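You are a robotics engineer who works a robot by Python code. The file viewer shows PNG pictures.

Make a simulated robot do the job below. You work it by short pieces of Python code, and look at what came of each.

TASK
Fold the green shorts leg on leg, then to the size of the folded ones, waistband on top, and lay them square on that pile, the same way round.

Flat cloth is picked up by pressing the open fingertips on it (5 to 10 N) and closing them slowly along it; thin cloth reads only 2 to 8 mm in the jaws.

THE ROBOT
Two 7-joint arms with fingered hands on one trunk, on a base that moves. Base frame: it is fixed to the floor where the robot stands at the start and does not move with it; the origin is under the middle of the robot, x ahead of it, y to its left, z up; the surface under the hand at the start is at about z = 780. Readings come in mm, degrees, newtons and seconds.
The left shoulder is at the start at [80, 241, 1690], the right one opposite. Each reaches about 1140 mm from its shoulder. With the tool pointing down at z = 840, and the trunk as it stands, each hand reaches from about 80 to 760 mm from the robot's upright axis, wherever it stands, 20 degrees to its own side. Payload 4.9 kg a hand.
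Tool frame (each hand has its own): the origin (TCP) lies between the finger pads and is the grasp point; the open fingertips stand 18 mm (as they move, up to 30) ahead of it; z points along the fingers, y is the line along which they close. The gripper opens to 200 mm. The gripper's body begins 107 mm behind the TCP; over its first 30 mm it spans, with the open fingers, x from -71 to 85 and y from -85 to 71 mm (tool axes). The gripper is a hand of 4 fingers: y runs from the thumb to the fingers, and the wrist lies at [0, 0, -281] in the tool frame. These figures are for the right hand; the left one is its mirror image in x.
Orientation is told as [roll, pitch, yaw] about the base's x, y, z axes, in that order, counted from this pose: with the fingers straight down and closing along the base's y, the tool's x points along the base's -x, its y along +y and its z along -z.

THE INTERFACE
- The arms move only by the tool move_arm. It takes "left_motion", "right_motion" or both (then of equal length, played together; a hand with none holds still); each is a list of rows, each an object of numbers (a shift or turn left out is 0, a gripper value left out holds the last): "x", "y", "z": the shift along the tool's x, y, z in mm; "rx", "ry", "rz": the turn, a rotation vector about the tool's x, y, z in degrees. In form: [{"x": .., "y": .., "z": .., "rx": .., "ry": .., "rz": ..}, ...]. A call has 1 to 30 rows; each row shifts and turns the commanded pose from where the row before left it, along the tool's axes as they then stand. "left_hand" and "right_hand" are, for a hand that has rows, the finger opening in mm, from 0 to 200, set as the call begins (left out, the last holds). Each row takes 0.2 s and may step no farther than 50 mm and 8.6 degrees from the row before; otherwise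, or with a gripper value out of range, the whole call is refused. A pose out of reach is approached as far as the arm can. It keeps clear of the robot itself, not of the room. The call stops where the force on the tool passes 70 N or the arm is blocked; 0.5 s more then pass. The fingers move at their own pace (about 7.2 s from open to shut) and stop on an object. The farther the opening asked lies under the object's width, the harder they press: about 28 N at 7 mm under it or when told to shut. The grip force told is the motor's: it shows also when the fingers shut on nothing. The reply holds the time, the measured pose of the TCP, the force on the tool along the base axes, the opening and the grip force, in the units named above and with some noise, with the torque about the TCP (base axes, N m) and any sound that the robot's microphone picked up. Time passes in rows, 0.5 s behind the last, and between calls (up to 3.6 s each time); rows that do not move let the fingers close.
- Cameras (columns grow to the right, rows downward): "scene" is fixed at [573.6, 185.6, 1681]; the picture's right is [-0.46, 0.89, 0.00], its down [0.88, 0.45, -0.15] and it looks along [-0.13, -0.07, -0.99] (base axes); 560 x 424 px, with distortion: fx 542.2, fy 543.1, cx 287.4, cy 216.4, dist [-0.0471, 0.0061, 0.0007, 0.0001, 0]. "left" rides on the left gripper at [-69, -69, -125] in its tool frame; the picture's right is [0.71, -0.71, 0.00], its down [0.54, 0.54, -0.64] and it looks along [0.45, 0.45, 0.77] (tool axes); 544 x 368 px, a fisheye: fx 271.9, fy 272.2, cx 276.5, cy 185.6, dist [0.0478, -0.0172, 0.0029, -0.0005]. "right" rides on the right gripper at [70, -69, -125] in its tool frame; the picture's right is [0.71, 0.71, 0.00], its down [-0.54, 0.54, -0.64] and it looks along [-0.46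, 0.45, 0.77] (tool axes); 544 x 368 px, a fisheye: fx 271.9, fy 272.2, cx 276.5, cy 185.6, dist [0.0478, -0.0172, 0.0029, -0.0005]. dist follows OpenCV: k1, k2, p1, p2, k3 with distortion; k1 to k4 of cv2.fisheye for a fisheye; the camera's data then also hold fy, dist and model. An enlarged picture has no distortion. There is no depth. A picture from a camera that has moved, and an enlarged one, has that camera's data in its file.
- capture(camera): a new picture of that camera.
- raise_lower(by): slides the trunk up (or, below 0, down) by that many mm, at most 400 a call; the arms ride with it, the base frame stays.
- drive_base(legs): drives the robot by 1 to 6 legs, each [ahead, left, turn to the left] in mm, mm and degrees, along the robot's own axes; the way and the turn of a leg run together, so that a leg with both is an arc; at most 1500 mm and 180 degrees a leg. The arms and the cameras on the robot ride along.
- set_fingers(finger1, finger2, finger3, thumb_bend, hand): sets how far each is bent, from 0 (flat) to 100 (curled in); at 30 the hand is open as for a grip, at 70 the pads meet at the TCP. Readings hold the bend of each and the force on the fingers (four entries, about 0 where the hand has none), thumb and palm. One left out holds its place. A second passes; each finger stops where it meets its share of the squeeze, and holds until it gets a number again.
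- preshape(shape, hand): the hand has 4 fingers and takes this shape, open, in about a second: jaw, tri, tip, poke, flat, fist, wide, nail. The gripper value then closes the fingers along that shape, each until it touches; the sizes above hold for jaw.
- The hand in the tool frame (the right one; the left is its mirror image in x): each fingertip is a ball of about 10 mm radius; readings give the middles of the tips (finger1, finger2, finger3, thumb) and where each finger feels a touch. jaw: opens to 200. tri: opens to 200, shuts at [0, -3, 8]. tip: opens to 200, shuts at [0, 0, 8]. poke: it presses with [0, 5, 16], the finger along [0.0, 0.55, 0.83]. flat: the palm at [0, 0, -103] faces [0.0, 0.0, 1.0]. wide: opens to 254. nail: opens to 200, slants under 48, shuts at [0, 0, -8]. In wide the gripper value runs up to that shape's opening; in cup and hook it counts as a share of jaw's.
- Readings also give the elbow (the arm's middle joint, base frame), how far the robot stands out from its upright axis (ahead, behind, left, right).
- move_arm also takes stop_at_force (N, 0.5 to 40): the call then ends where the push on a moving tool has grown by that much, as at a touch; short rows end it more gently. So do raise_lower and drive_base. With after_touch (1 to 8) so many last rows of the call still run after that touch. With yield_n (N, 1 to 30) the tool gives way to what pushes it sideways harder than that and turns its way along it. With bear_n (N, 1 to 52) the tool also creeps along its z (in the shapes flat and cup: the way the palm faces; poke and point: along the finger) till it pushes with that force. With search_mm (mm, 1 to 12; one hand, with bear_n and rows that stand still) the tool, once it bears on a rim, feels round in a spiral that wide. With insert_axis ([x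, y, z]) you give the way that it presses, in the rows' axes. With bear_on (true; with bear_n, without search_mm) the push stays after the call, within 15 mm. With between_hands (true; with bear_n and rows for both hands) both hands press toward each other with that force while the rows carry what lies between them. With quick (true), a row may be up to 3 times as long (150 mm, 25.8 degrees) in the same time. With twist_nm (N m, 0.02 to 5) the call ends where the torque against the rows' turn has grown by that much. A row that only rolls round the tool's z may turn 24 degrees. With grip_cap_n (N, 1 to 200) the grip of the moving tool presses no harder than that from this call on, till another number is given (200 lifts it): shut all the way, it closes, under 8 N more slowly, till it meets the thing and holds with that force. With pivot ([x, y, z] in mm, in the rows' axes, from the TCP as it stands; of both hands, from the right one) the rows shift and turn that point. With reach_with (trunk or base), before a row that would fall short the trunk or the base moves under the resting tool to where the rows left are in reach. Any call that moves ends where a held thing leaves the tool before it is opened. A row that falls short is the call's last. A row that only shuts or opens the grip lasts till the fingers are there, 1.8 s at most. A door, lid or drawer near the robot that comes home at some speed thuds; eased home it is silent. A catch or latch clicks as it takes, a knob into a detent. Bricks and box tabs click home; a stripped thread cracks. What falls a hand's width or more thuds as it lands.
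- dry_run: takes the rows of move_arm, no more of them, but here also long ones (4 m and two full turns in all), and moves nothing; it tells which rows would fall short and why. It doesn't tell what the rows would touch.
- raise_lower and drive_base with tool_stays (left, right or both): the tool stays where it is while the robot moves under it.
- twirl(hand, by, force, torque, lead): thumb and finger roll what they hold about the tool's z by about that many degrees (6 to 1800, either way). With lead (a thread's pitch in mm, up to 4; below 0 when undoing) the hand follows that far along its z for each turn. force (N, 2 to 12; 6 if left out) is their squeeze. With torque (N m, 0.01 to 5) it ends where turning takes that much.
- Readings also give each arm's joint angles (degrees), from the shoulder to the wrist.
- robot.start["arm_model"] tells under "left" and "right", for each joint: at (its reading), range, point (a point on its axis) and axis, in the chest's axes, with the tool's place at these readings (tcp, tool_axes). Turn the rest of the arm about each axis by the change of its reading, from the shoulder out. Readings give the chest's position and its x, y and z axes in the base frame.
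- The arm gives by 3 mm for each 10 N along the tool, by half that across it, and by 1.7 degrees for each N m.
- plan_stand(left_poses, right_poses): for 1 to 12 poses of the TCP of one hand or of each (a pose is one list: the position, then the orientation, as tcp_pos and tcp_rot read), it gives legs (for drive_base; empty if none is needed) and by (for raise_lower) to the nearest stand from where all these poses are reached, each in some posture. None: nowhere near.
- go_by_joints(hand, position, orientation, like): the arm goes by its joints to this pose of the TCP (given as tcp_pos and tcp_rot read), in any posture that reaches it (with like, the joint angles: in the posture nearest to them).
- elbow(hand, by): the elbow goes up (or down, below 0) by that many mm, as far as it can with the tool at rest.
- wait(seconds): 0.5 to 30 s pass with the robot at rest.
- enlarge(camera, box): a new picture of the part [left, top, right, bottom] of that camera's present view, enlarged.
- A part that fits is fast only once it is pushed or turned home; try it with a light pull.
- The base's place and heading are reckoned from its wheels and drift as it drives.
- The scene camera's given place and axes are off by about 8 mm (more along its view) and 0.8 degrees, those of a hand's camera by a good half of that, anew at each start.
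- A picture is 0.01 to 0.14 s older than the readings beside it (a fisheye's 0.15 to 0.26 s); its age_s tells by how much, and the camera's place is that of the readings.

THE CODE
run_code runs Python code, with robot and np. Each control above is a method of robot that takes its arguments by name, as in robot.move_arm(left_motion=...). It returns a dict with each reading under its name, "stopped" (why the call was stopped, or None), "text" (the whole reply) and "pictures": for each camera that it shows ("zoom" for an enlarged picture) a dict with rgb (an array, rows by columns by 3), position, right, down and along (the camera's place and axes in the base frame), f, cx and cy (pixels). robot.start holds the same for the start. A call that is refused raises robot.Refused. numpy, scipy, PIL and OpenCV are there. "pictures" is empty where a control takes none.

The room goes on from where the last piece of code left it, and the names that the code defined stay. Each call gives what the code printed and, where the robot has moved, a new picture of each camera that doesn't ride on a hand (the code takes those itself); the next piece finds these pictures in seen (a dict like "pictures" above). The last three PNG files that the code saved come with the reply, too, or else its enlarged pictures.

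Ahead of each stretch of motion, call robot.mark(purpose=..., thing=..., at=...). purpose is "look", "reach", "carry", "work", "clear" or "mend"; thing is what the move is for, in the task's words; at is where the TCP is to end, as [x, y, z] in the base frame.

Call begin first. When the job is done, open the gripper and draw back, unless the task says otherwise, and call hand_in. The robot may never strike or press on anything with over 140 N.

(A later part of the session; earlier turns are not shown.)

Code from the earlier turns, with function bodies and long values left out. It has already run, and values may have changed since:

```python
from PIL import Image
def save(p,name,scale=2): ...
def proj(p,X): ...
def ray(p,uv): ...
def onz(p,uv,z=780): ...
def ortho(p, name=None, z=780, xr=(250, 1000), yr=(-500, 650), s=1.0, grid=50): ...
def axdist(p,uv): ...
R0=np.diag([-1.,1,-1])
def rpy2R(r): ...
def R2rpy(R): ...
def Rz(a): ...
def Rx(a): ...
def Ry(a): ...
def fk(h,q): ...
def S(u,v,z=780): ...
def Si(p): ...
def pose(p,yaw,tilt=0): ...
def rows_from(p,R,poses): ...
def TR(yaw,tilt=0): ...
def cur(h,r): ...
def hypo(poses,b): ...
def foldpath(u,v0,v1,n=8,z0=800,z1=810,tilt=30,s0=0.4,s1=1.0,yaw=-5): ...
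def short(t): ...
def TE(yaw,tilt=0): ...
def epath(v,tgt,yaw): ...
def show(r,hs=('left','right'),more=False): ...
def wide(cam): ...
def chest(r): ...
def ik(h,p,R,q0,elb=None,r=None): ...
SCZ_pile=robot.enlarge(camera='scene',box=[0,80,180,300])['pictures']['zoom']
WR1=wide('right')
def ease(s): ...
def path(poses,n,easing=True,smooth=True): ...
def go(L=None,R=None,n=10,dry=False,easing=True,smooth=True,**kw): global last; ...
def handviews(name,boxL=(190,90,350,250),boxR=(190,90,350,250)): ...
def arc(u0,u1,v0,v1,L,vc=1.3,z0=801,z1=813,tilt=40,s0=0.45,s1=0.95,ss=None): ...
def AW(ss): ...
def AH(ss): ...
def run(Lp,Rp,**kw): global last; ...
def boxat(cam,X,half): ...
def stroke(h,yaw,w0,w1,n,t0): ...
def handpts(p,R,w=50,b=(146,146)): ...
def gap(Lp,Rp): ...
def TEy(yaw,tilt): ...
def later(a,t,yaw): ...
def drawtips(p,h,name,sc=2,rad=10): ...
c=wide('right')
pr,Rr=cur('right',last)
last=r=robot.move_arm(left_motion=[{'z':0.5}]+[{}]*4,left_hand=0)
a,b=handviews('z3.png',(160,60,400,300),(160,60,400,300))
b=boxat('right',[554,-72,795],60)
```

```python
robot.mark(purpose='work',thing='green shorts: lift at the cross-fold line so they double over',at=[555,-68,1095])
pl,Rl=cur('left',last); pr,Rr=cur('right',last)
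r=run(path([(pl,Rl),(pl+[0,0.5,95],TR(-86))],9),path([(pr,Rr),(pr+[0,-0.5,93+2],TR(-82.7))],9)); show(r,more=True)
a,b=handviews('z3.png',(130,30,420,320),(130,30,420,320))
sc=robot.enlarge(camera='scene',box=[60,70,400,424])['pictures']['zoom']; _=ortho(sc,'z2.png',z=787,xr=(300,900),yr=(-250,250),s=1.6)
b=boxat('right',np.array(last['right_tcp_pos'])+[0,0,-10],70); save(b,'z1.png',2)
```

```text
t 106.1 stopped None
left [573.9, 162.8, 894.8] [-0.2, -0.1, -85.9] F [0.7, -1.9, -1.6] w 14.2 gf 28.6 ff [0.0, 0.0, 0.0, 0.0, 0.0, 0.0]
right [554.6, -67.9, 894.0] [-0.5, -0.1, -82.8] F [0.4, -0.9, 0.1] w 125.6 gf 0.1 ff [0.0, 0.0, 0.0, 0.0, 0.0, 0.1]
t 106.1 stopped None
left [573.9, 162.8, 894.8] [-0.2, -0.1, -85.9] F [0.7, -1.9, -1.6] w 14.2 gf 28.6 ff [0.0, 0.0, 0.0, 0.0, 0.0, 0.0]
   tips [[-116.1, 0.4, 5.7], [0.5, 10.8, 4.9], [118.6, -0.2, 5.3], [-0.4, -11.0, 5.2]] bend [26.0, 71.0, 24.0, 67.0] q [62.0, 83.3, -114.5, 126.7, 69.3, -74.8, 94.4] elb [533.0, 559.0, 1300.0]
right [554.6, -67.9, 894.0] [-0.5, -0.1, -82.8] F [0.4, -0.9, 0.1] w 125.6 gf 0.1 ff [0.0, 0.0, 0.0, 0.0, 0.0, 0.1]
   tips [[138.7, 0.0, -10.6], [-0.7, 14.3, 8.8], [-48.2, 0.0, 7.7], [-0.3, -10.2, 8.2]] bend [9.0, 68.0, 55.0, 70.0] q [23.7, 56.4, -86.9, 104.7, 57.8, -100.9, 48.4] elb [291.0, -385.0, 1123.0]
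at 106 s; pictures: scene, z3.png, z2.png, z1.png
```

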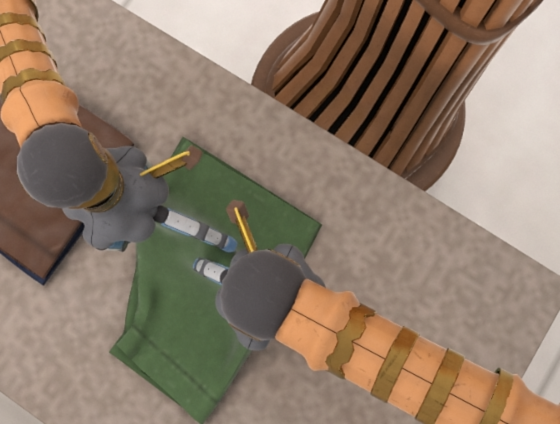

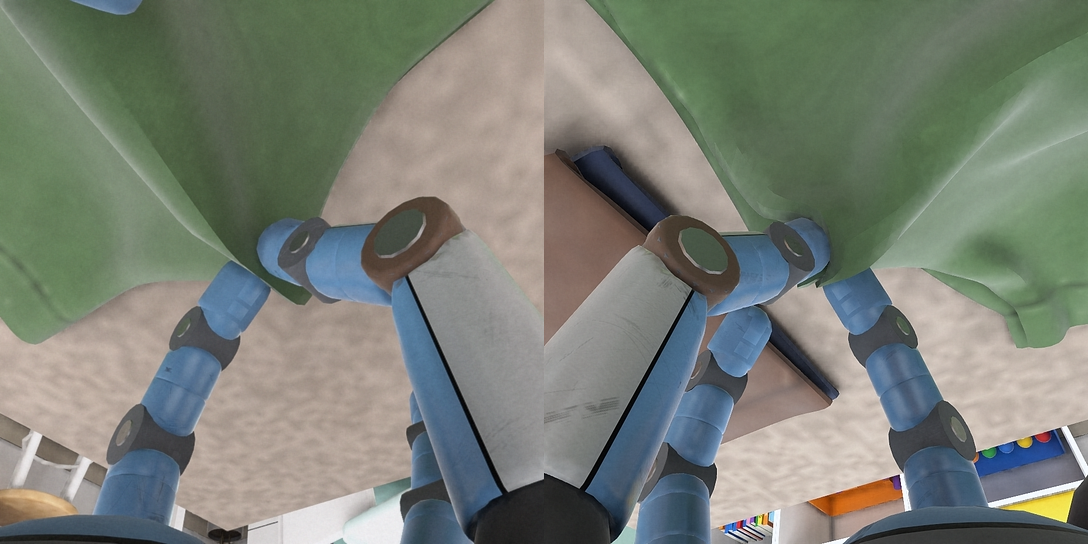

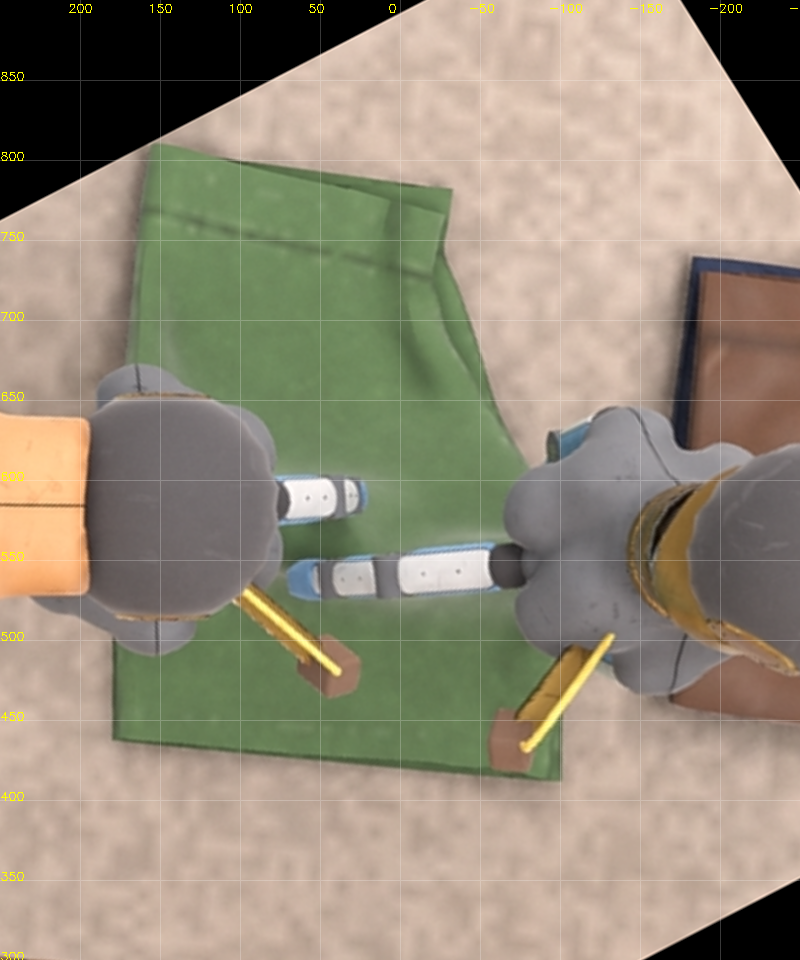

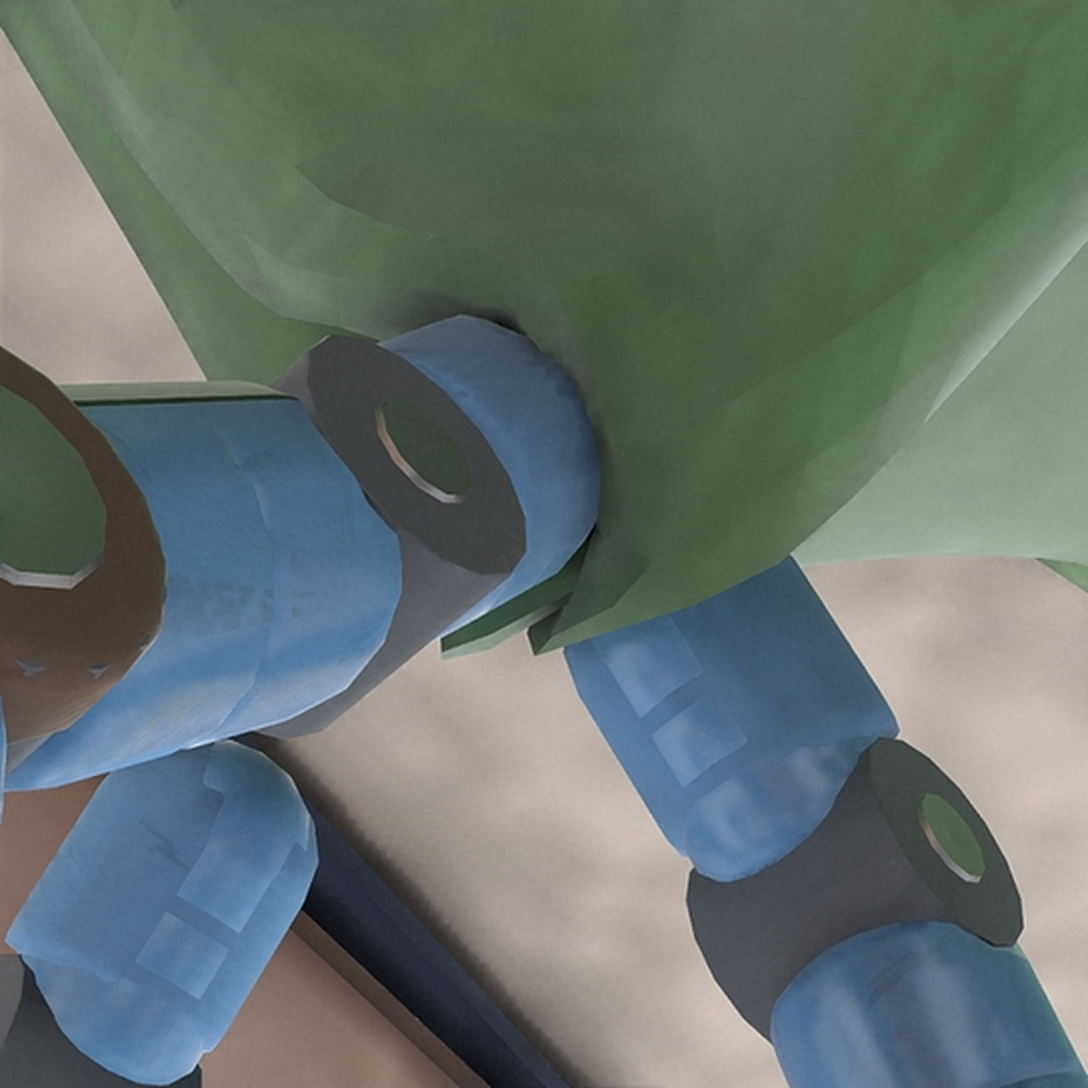

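```python
CT={'left':np.array([[0.707,-0.707,0],[0.541,0.541,-0.643],[0.455,0.455,0.766]]),'right':np.array([[0.707,0.707,0],[-0.541,0.541,-0.643],[-0.455,0.455,0.766]])}
OFF={'left':np.array([-5.5,2.8,1.6]),'right':np.array([3.5,-0.6,2.4])}
def corr(p,h):
    q=dict(p); B=np.array([p['right'],p['down'],p['along']]); Rt=B.T@CT[h]; q['position']=np.array(p['position'])-Rt@OFF[h]; return q
pl,Rl=cur('left',last); pr,Rr=cur('right',last)
r=run(path([(pl,Rl),([574,163,1100],TR(-86))],14),path([(pr,Rr),([554.5,-68,1100],TR(-82.7))],14))
a=wide('left'); b=wide('right'); Image.fromarray(np.hstack([a['rgb'],b['rgb']])).save('z1.png')
HLw,HRw=a,b
Image.fromarray(np.hstack([ortho(corr(WR1,'right'),z=802,xr=(390,770),yr=(-530,-130),s=1.5),ortho(corr(b,'right'),z=802,xr=(390,770),yr=(-530,-130),s=1.5)])).save('z2.png')
_=ortho(SCZ_pile,'z3.png',z=802,xr=(390,770),yr=(-530,-130),s=2)
```

```text
t 110.2 stopped None
left [573.4, 162.0, 1099.8] [0.2, 0.0, -85.9] F [0.3, -1.4, -1.5] w 14.2 gf 27.7 ff [0.0, 0.1, 0.1, 0.0, 0.0, 0.1]
right [553.7, -68.0, 1099.7] [0.2, 0.1, -82.3] F [-0.2, -1.9, 0.0] w 125.6 gf 0.1 ff [0.0, 0.0, 0.0, 0.0, 0.0, 0.1]
at 112 s; pictures: scene, z1.png, z2.png, z3.png
```

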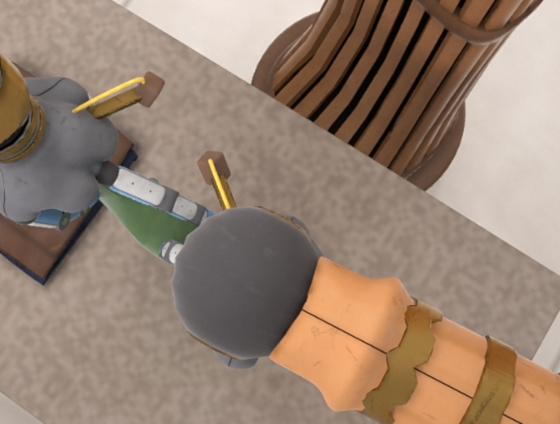

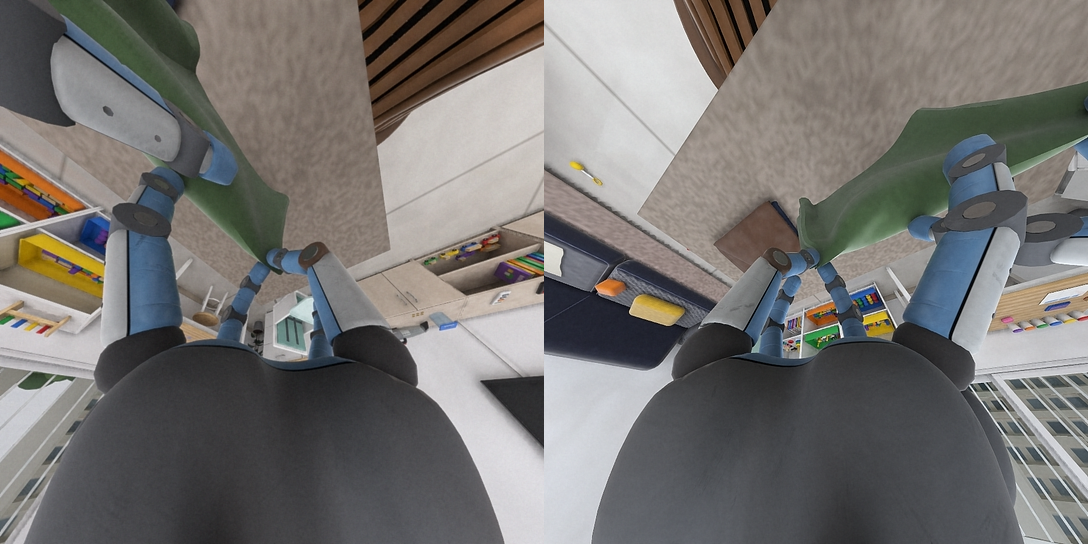

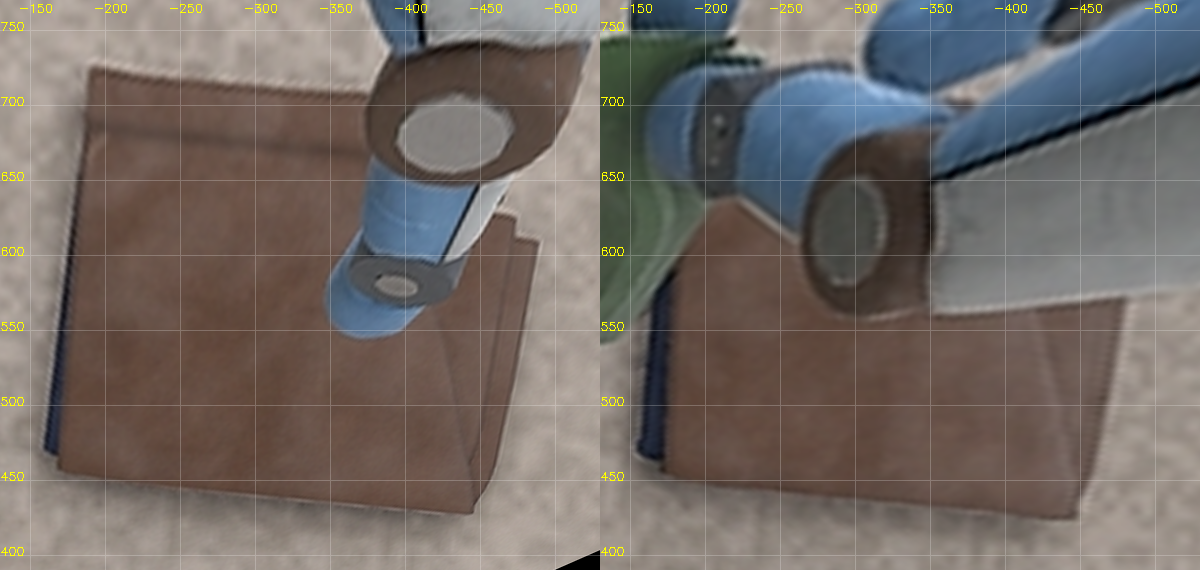

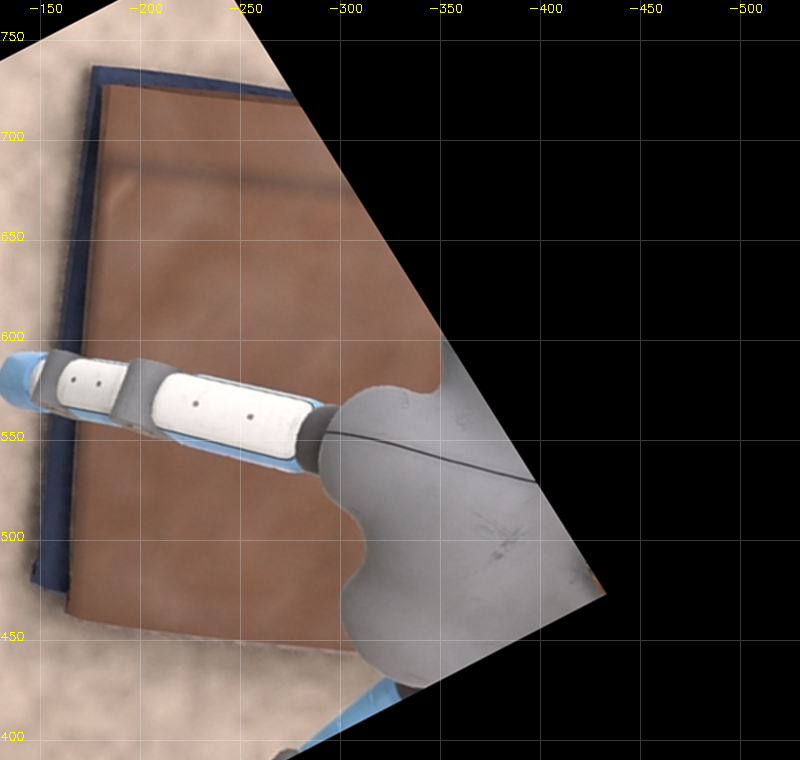

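```python
save(HLw,'z1.png'); save(HRw,'z2.png')
a=robot.enlarge(camera='left',box=[60,0,330,180])['pictures']['zoom']; b=robot.enlarge(camera='right',box=[220,0,490,180])['pictures']['zoom']
Image.fromarray(np.hstack([a['rgb'],b['rgb']])).save('z3.png')
```

```text
at 113 s; pictures: z1.png, z2.png, z3.png
```

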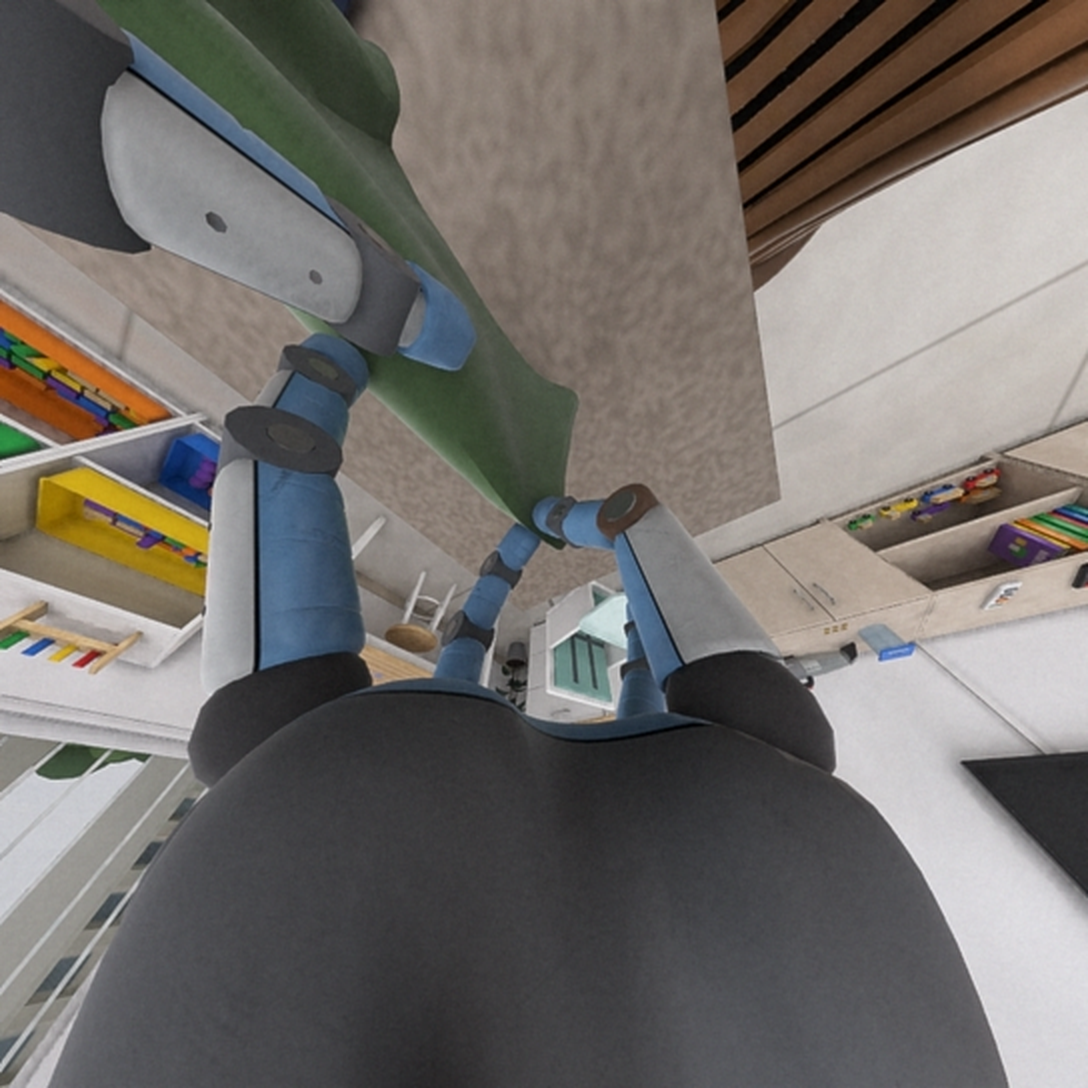

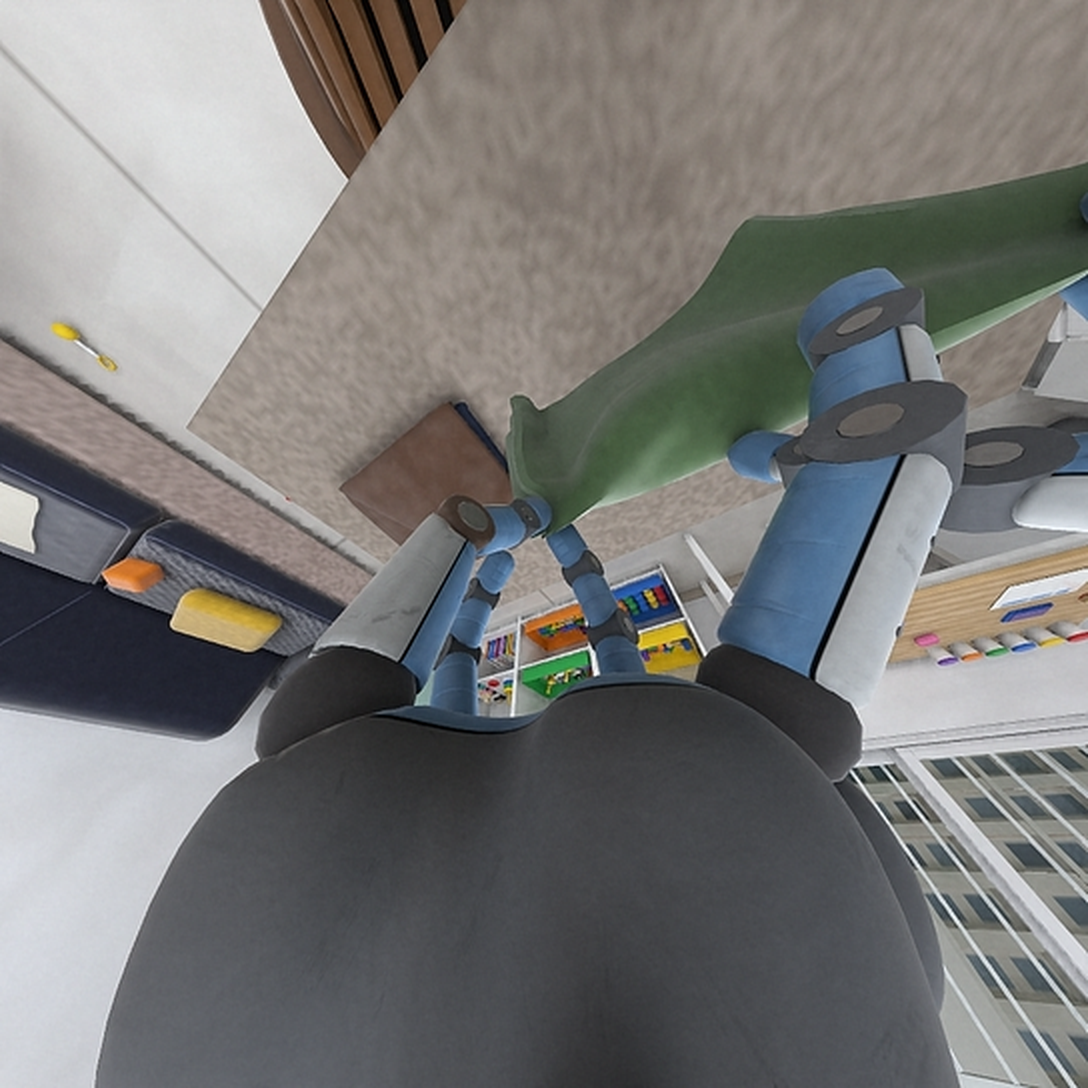

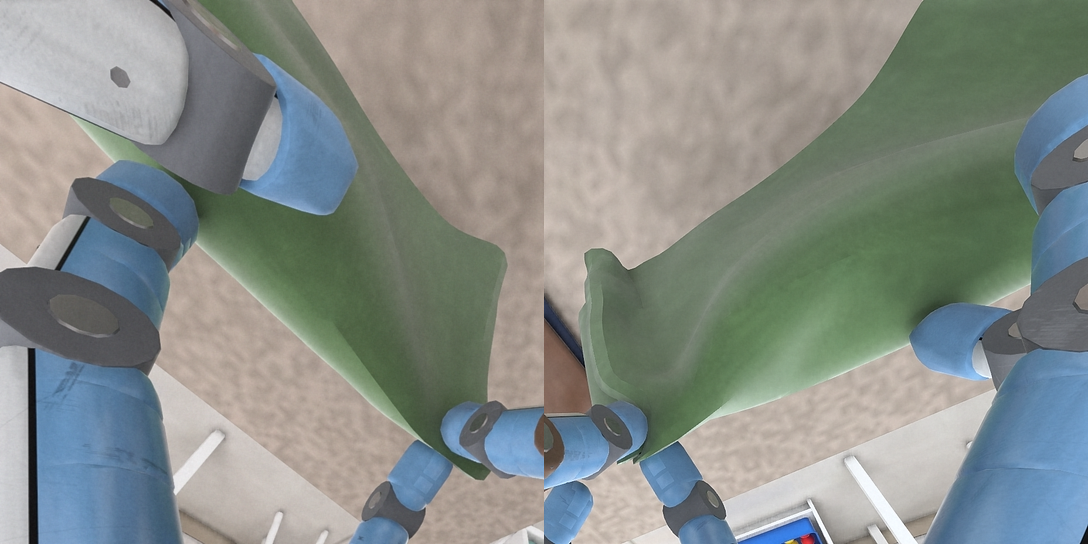

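```python
def tri(obs):
    A=np.zeros((3,3)); bb=np.zeros(3)
    for p,uv in obs:
        d=ray(p,uv); M=np.eye(3)-np.outer(d,d); A+=M; bb+=M@p['position']
    X=np.linalg.solve(A,bb); return X.round(1),[round(float(np.linalg.norm(np.cross(X-p['position'],ray(p,uv)))),1) for p,uv in obs]
cL,cR_=corr(HLw,'left'),corr(HRw,'right')
print('inner',tri([(cL,(577/2,397/2)),(cR_,(748/2,218/2))]))
print('outer',tri([(cL,(383/2,50/2)),(cR_,(517/2,397/2))]))
print('valley',tri([(cL,(392/2,142/2)),(cR_,(540/2,411/2))]))
for uv in [(517,397),(540,411),(600,370),(690,300),(748,218)]:
    print(uv,[onz(cR_,np.array(uv)/2,z).round() for z in (900,920)])
for uv in [(383,50),(392,142),(450,255),(530,365),(577,397)]:
    print(uv,[onz(cL,np.array(uv)/2,z).round() for z in (900,920)])
```

```text
inner (array([518.5, 158.8, 908.7]), [2.2, 2.2])
outer (array([498.9, -63.8, 928.7]), [3.1, 3.1])
valley (array([525.6, -55.1, 909. ]), [4.6, 4.6])
(517, 397) [array([504., -70., 900.]), array([503., -66., 920.])]
(540, 411) [array([531., -58., 900.]), array([528., -55., 920.])]
(600, 370) [array([539.,  17., 900.]), array([535.,  15., 920.])]
(690, 300) [array([542., 110., 900.]), array([538., 103., 920.])]
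(748, 218) [array([522., 163., 900.]), array([519., 152., 920.])]
(383, 50) [array([495., -77., 900.]), array([496., -67., 920.])]
(392, 142) [array([522., -57., 900.]), array([521., -48., 920.])]
(450, 255) [array([536.,   3., 900.]), array([534.,   8., 920.])]
(530, 365) [array([537., 105., 900.]), array([535., 104., 920.])]
(577, 397) [array([517., 161., 900.]), array([516., 157., 920.])]
at 113 s; pictures: none, as the robot has not moved
```

```python
PA=-3.9; pu=np.array([np.cos(np.radians(PA)),np.sin(np.radians(PA)),0]); pv=np.array([-pu[1],pu[0],0])
LF=np.array([469,-191.5,803.]); SEP=232.5
def lay(up,h,tilt,dv=0):
    out=[]
    for hand,yaw,tip,dvv in (('left',-85,[0,0,5],0),('right',-81.7,[0,2,8.5],-SEP)):
        R=Rz(PA)@Ry(-tilt)@Rz(yaw-PA)@R0
        pin=LF+pu*(up-17)+pv*(dv+dvv)+[0,0,h]
        out.append((pin-R@np.array(tip,float),R))
    return out
def laypath(wps,n,**k):
    W=[lay(*w) for w in wps]
    Lp=path([cur('left',last)]+[w[0] for w in W],n,**k); Rp=path([cur('right',last)]+[w[1] for w in W],n,**k)
    return Lp,Rp
full=[(270,292,0,130),(362,275,0,0),(362,235,0,-12),(300,194,3,-14),(195,165,12,-4),(110,100,27,0),(50,45,40,0),(17,21,45,0),(-50,25,45,0)]
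W=[lay(*w) for w in full]
print(short(robot.dry_run(left_motion=rows_from(*cur('left',last),[w[0] for w in W]),right_motion=rows_from(*cur('right',last),[w[1] for w in W]))['text']))
Lp,Rp=laypath([(270,292,0,130),(358,275,0,5),(360,238,0,-12),(300,196,3,-14)],30)
print(np.round([np.r_[a[0],b[0],np.linalg.norm(a[0]-b[0])] for a,b in zip(Lp,Rp)]))
print(short(robot.dry_run(left_motion=rows_from(*cur('left',last),Lp),right_motion=rows_from(*cur('right',last),Rp))['text']))
```

```text
every row is in reach
[[ 577.  156. 1099.  558.  -74. 1099.  231.]
 [ 582.  148. 1098.  563.  -82. 1099.  231.]
 [ 588.  139. 1097.  569.  -92. 1098.  231.]
 [ 595.  128. 1096.  576. -103. 1097.  231.]
 [ 604.  115. 1095.  584. -115. 1096.  231.]
 [ 612.  101. 1094.  593. -129. 1095.  231.]
 [ 622.   86. 1093.  603. -144. 1094.  231.]
 [ 633.   70. 1092.  614. -161. 1093.  231.]
 [ 644.   52. 1091.  625. -178. 1093.  232.]
 [ 656.   34. 1091.  637. -197. 1093.  232.]
 [ 669.   14. 1091.  650. -217. 1093.  232.]
 [ 682.   -6. 1092.  664. -237. 1094.  232.]
 [ 696.  -28. 1093.  678. -259. 1096.  232.]
 [ 711.  -50. 1096.  693. -281. 1099.  232.]
 [ 726.  -73. 1099.  708. -305. 1102.  232.]
 [ 742.  -97. 1103.  724. -329. 1107.  232.]
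 [ 758. -121. 1108.  740. -353. 1111.  232.]
 [ 773. -144. 1110.  755. -376. 1113.  232.]
 [ 786. -165. 1109.  768. -397. 1113.  233.]
 [ 797. -184. 1104.  779. -416. 1107.  233.]
 [ 806. -201. 1093.  788. -433. 1097.  233.]
 [ 811. -213. 1077.  793. -445. 1081.  233.]
 [ 812. -223. 1058.  795. -455. 1062.  233.]
 [ 809. -228. 1041.  791. -460. 1045.  233.]
 [ 800. -230. 1029.  783. -462. 1033.  233.]
 [ 790. -230. 1021.  772. -462. 1024.  233.]
 [ 778. -229. 1015.  760. -461. 1018.  233.]
 [ 767. -227. 1010.  749. -460. 1014.  233.]
 [ 758. -226. 1007.  740. -458. 1010.  233.]
 [ 750. -225. 1004.  732. -457. 1007.  233.]]
every row is in reach
at 113 s; pictures: scene
```

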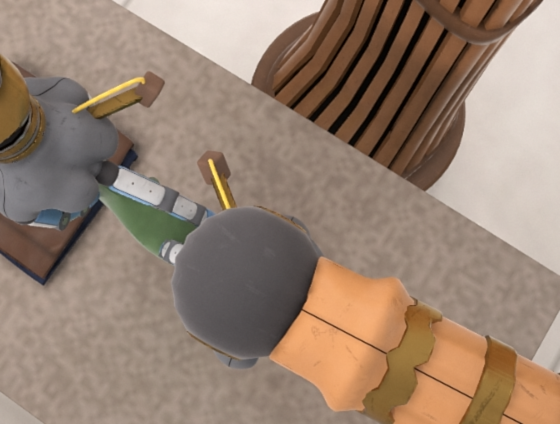

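```python
robot.mark(purpose='carry',thing='folded green shorts onto the pile',at=[453,-423,830])
r=run(Lp,Rp)
def look():
    global HLw,HRw
    HLw=wide('left'); HRw=wide('right'); Image.fromarray(np.hstack([HLw['rgb'],HRw['rgb']])).save('z1.png')
    a=robot.enlarge(camera='left',box=[120,0,420,230])['pictures']['zoom']; b=robot.enlarge(camera='right',box=[130,0,430,230])['pictures']['zoom']
    Image.fromarray(np.hstack([a['rgb'],b['rgb']])).save('z2.png')
    s=robot.enlarge(camera='scene',box=[0,40,220,400])['pictures']['zoom']; save(s,'z3.png'); return a,b,s
a,b,s=look()
```

```text
t 119.7 stopped None
left [748.6, -225.7, 1004.1] [2.8, -0.2, -85.3] F [-1.3, -0.8, -2.6] w 14.2 gf 27.8 ff [0.0, 0.1, 0.0, 0.0, 0.2, 0.1]
right [730.3, -458.0, 1008.4] [3.1, -0.5, -81.7] F [1.7, -2.3, -1.0] w 125.6 gf 0.1 ff [0.1, 0.0, 0.0, 0.1, 0.0, 0.0]
at 120 s; pictures: scene, z1.png, z2.png, z3.png
```

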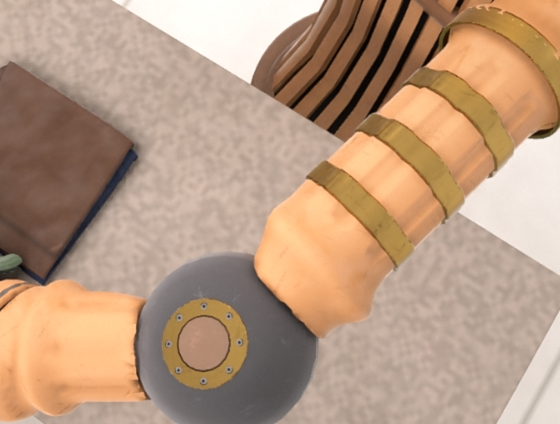

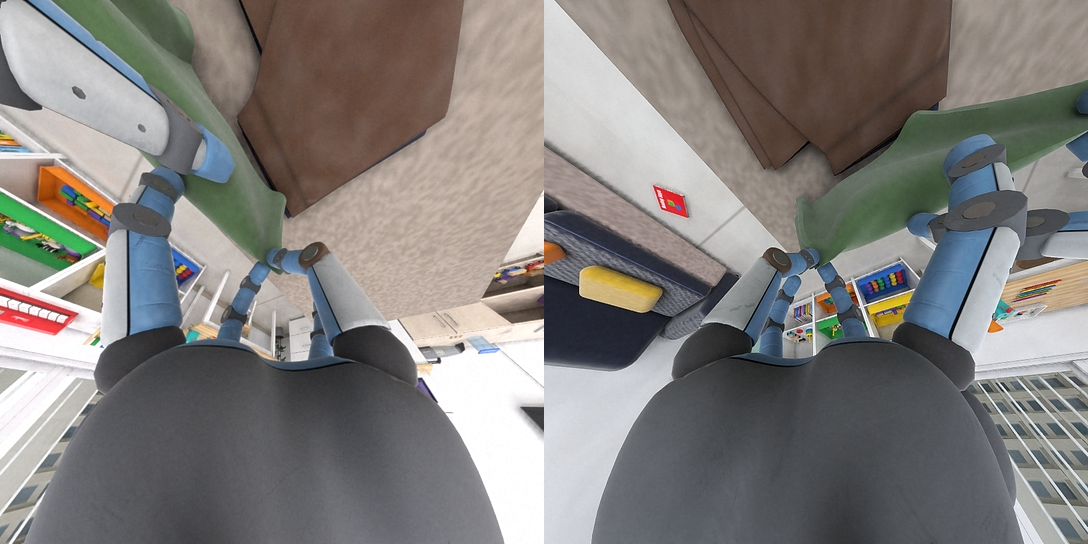

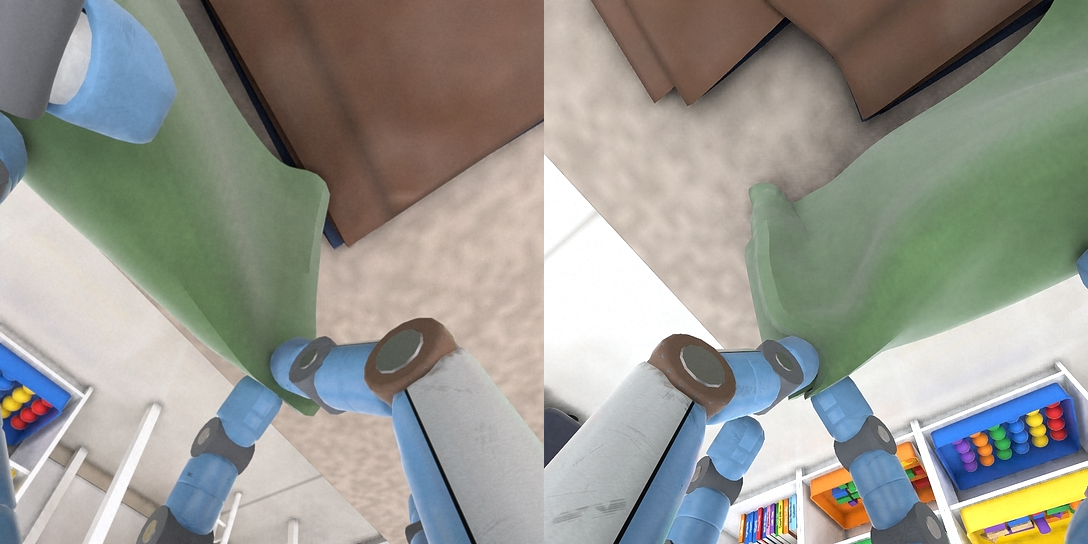

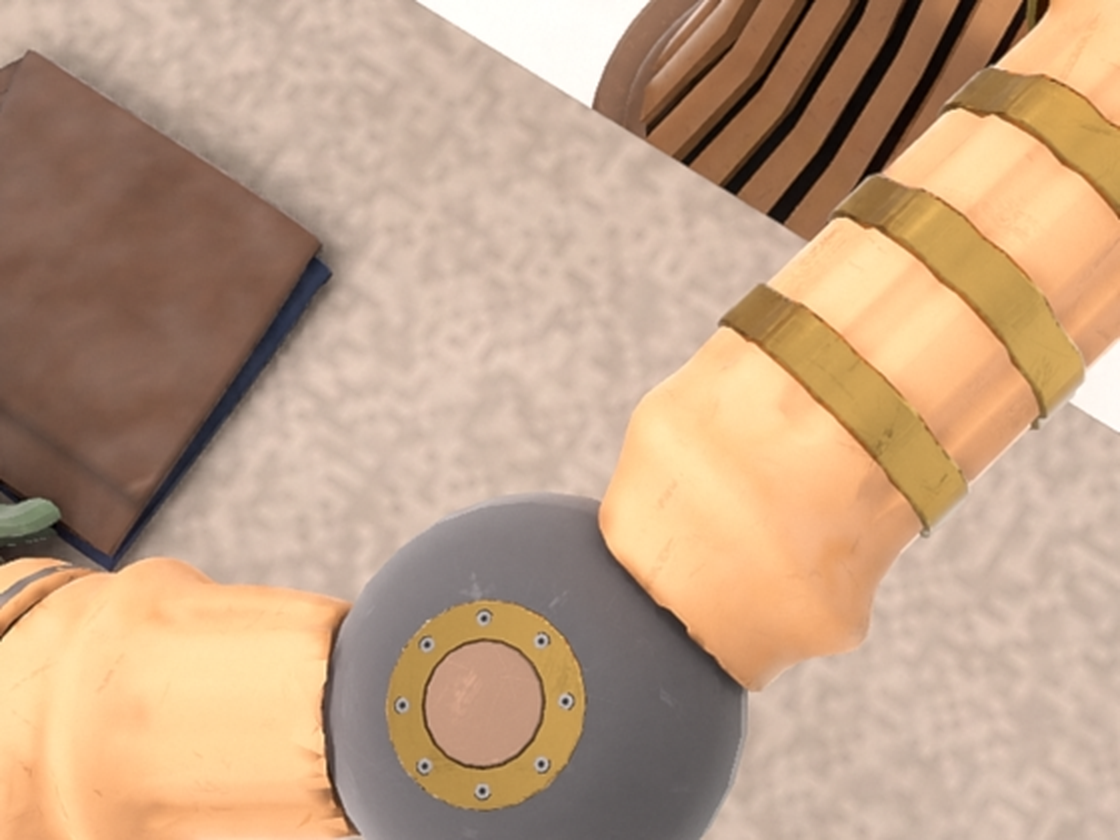

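```python
Lp,Rp=laypath([(288,182,4,-14),(240,173,8,-9),(190,162,13,-4)],14,smooth=False)
r=run(Lp,Rp); a,b,s=look()
```

```text
t 123.5 stopped None
left [640.4, -206.5, 969.3] [12.8, -1.8, -85.0] F [3.0, -3.6, -0.1] w 14.2 gf 28.3 ff [0.1, 0.0, 0.0, 0.1, 0.0, 0.0]
right [622.0, -438.9, 973.4] [12.4, -2.9, -82.2] F [0.9, -2.2, 0.6] w 125.6 gf 0.1 ff [0.1, 0.0, 0.1, 0.0, 0.0, 0.1]
at 124 s; pictures: scene, z1.png, z2.png, z3.png
```

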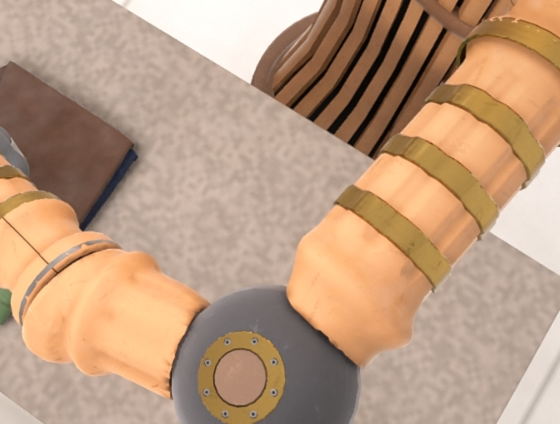

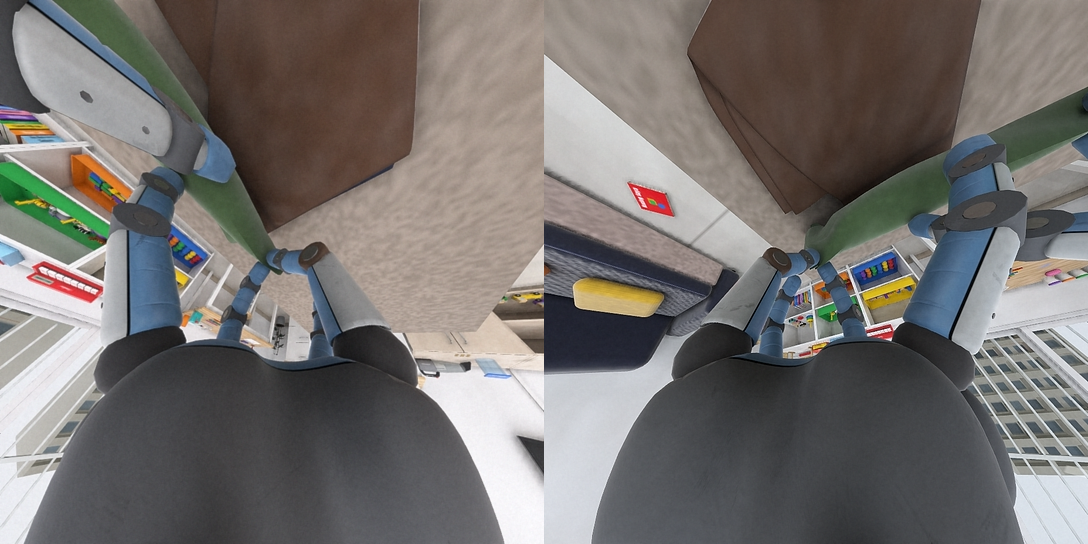

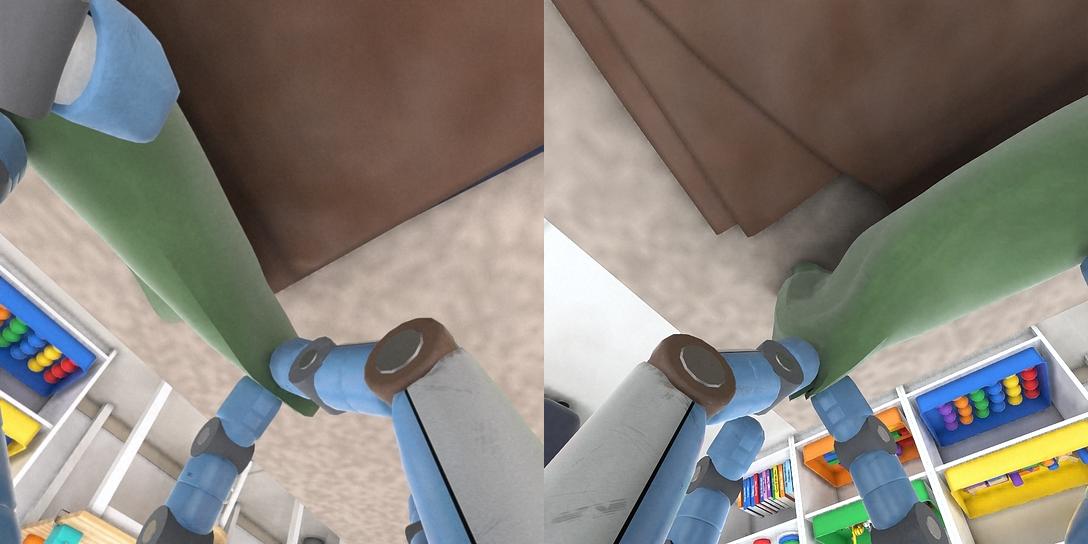

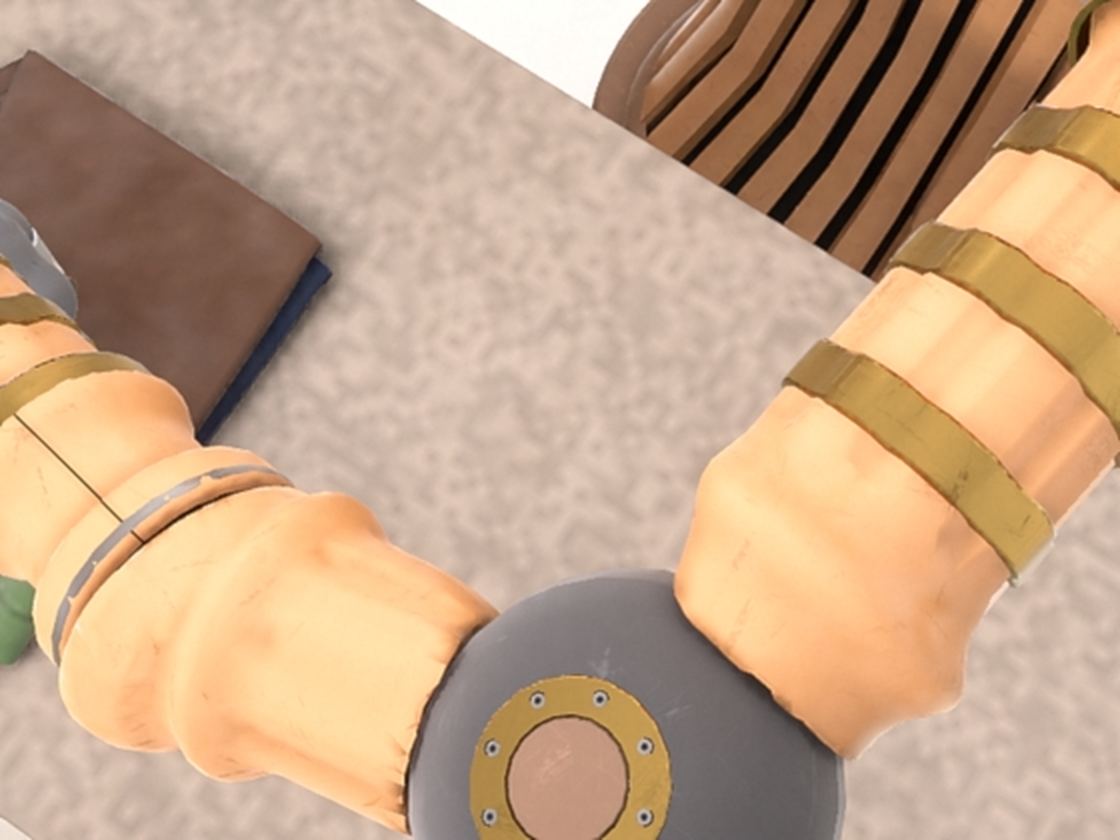

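```python
for uv in [(22,578),(35,600),(22,660),(0,665)]: print('waist scene',onz(s,np.array(uv)/2,785).round())
print('pile corner scene',onz(s,np.array((322,245))/2,802).round())
ca,cb=corr(a,'left'),corr(b,'right')
print('waist left cam',onz(ca,(172,323),785).round(),onz(ca,(130,272),790).round())
for z in (790,800,815,830): print(z,'outer',onz(cb,(255,265),z).round(),onz(cb,(288,270),z).round(),onz(cb,(235,295),z).round())
bb=robot.enlarge(camera='right',box=[215,70,320,190])['pictures']['zoom']; save(bb,'z1.png')
```

```text
waist scene [ 773. -237.  785.]
waist scene [ 782. -220.  785.]
waist scene [ 822. -206.  785.]
waist scene [ 833. -218.  785.]
pile corner scene [ 464. -162.  802.]
waist left cam [ 826. -216.  785.] [ 809. -274.  790.]
790 outer [ 670. -460.  790.] [ 692. -441.  790.] [ 682. -491.  790.]
800 outer [ 665. -457.  800.] [ 686. -439.  800.] [ 676. -487.  800.]
815 outer [ 657. -453.  815.] [ 677. -436.  815.] [ 667. -481.  815.]
830 outer [ 649. -449.  830.] [ 668. -432.  830.] [ 659. -476.  830.]
at 124 s; pictures: z1.png
```

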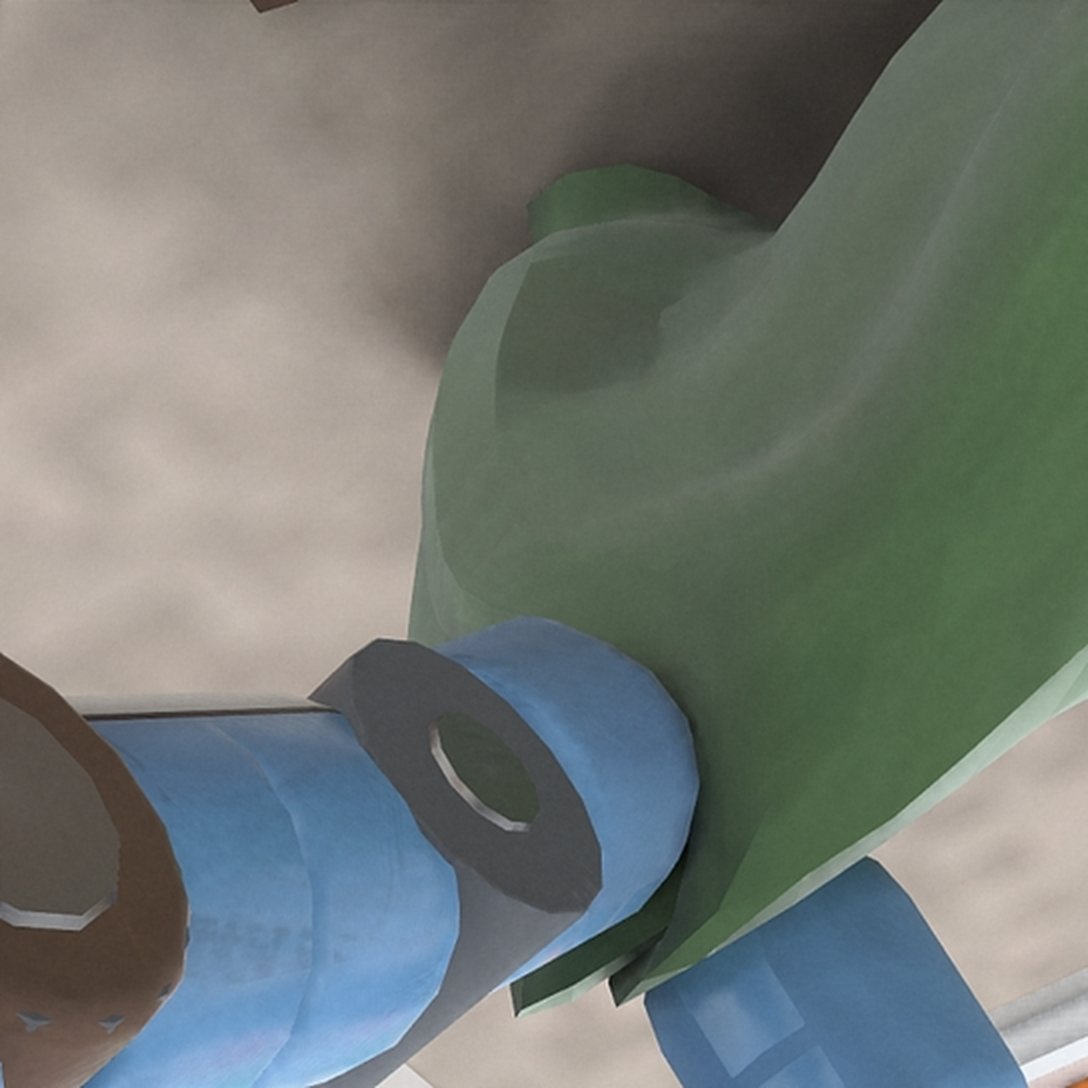

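```python
Lp,Rp=laypath([(150,135,20,0),(105,95,30,3),(50,45,41,3)],18)
r=run(Lp,Rp); a,b,s=look()
```

```text
t 127.7 stopped None
left [499.3, -190.6, 851.3] [40.8, -6.0, -87.3] F [1.9, -3.6, 0.5] w 13.9 gf 27.4 ff [0.1, 0.0, 0.1, 0.0, 0.0, 0.0]
right [479.5, -423.0, 853.0] [40.7, -7.9, -84.9] F [1.1, -3.4, 1.0] w 125.6 gf 0.0 ff [0.1, 0.1, 0.1, 0.1, 0.0, 0.0]
at 128 s; pictures: scene, z1.png, z2.png, z3.png
```

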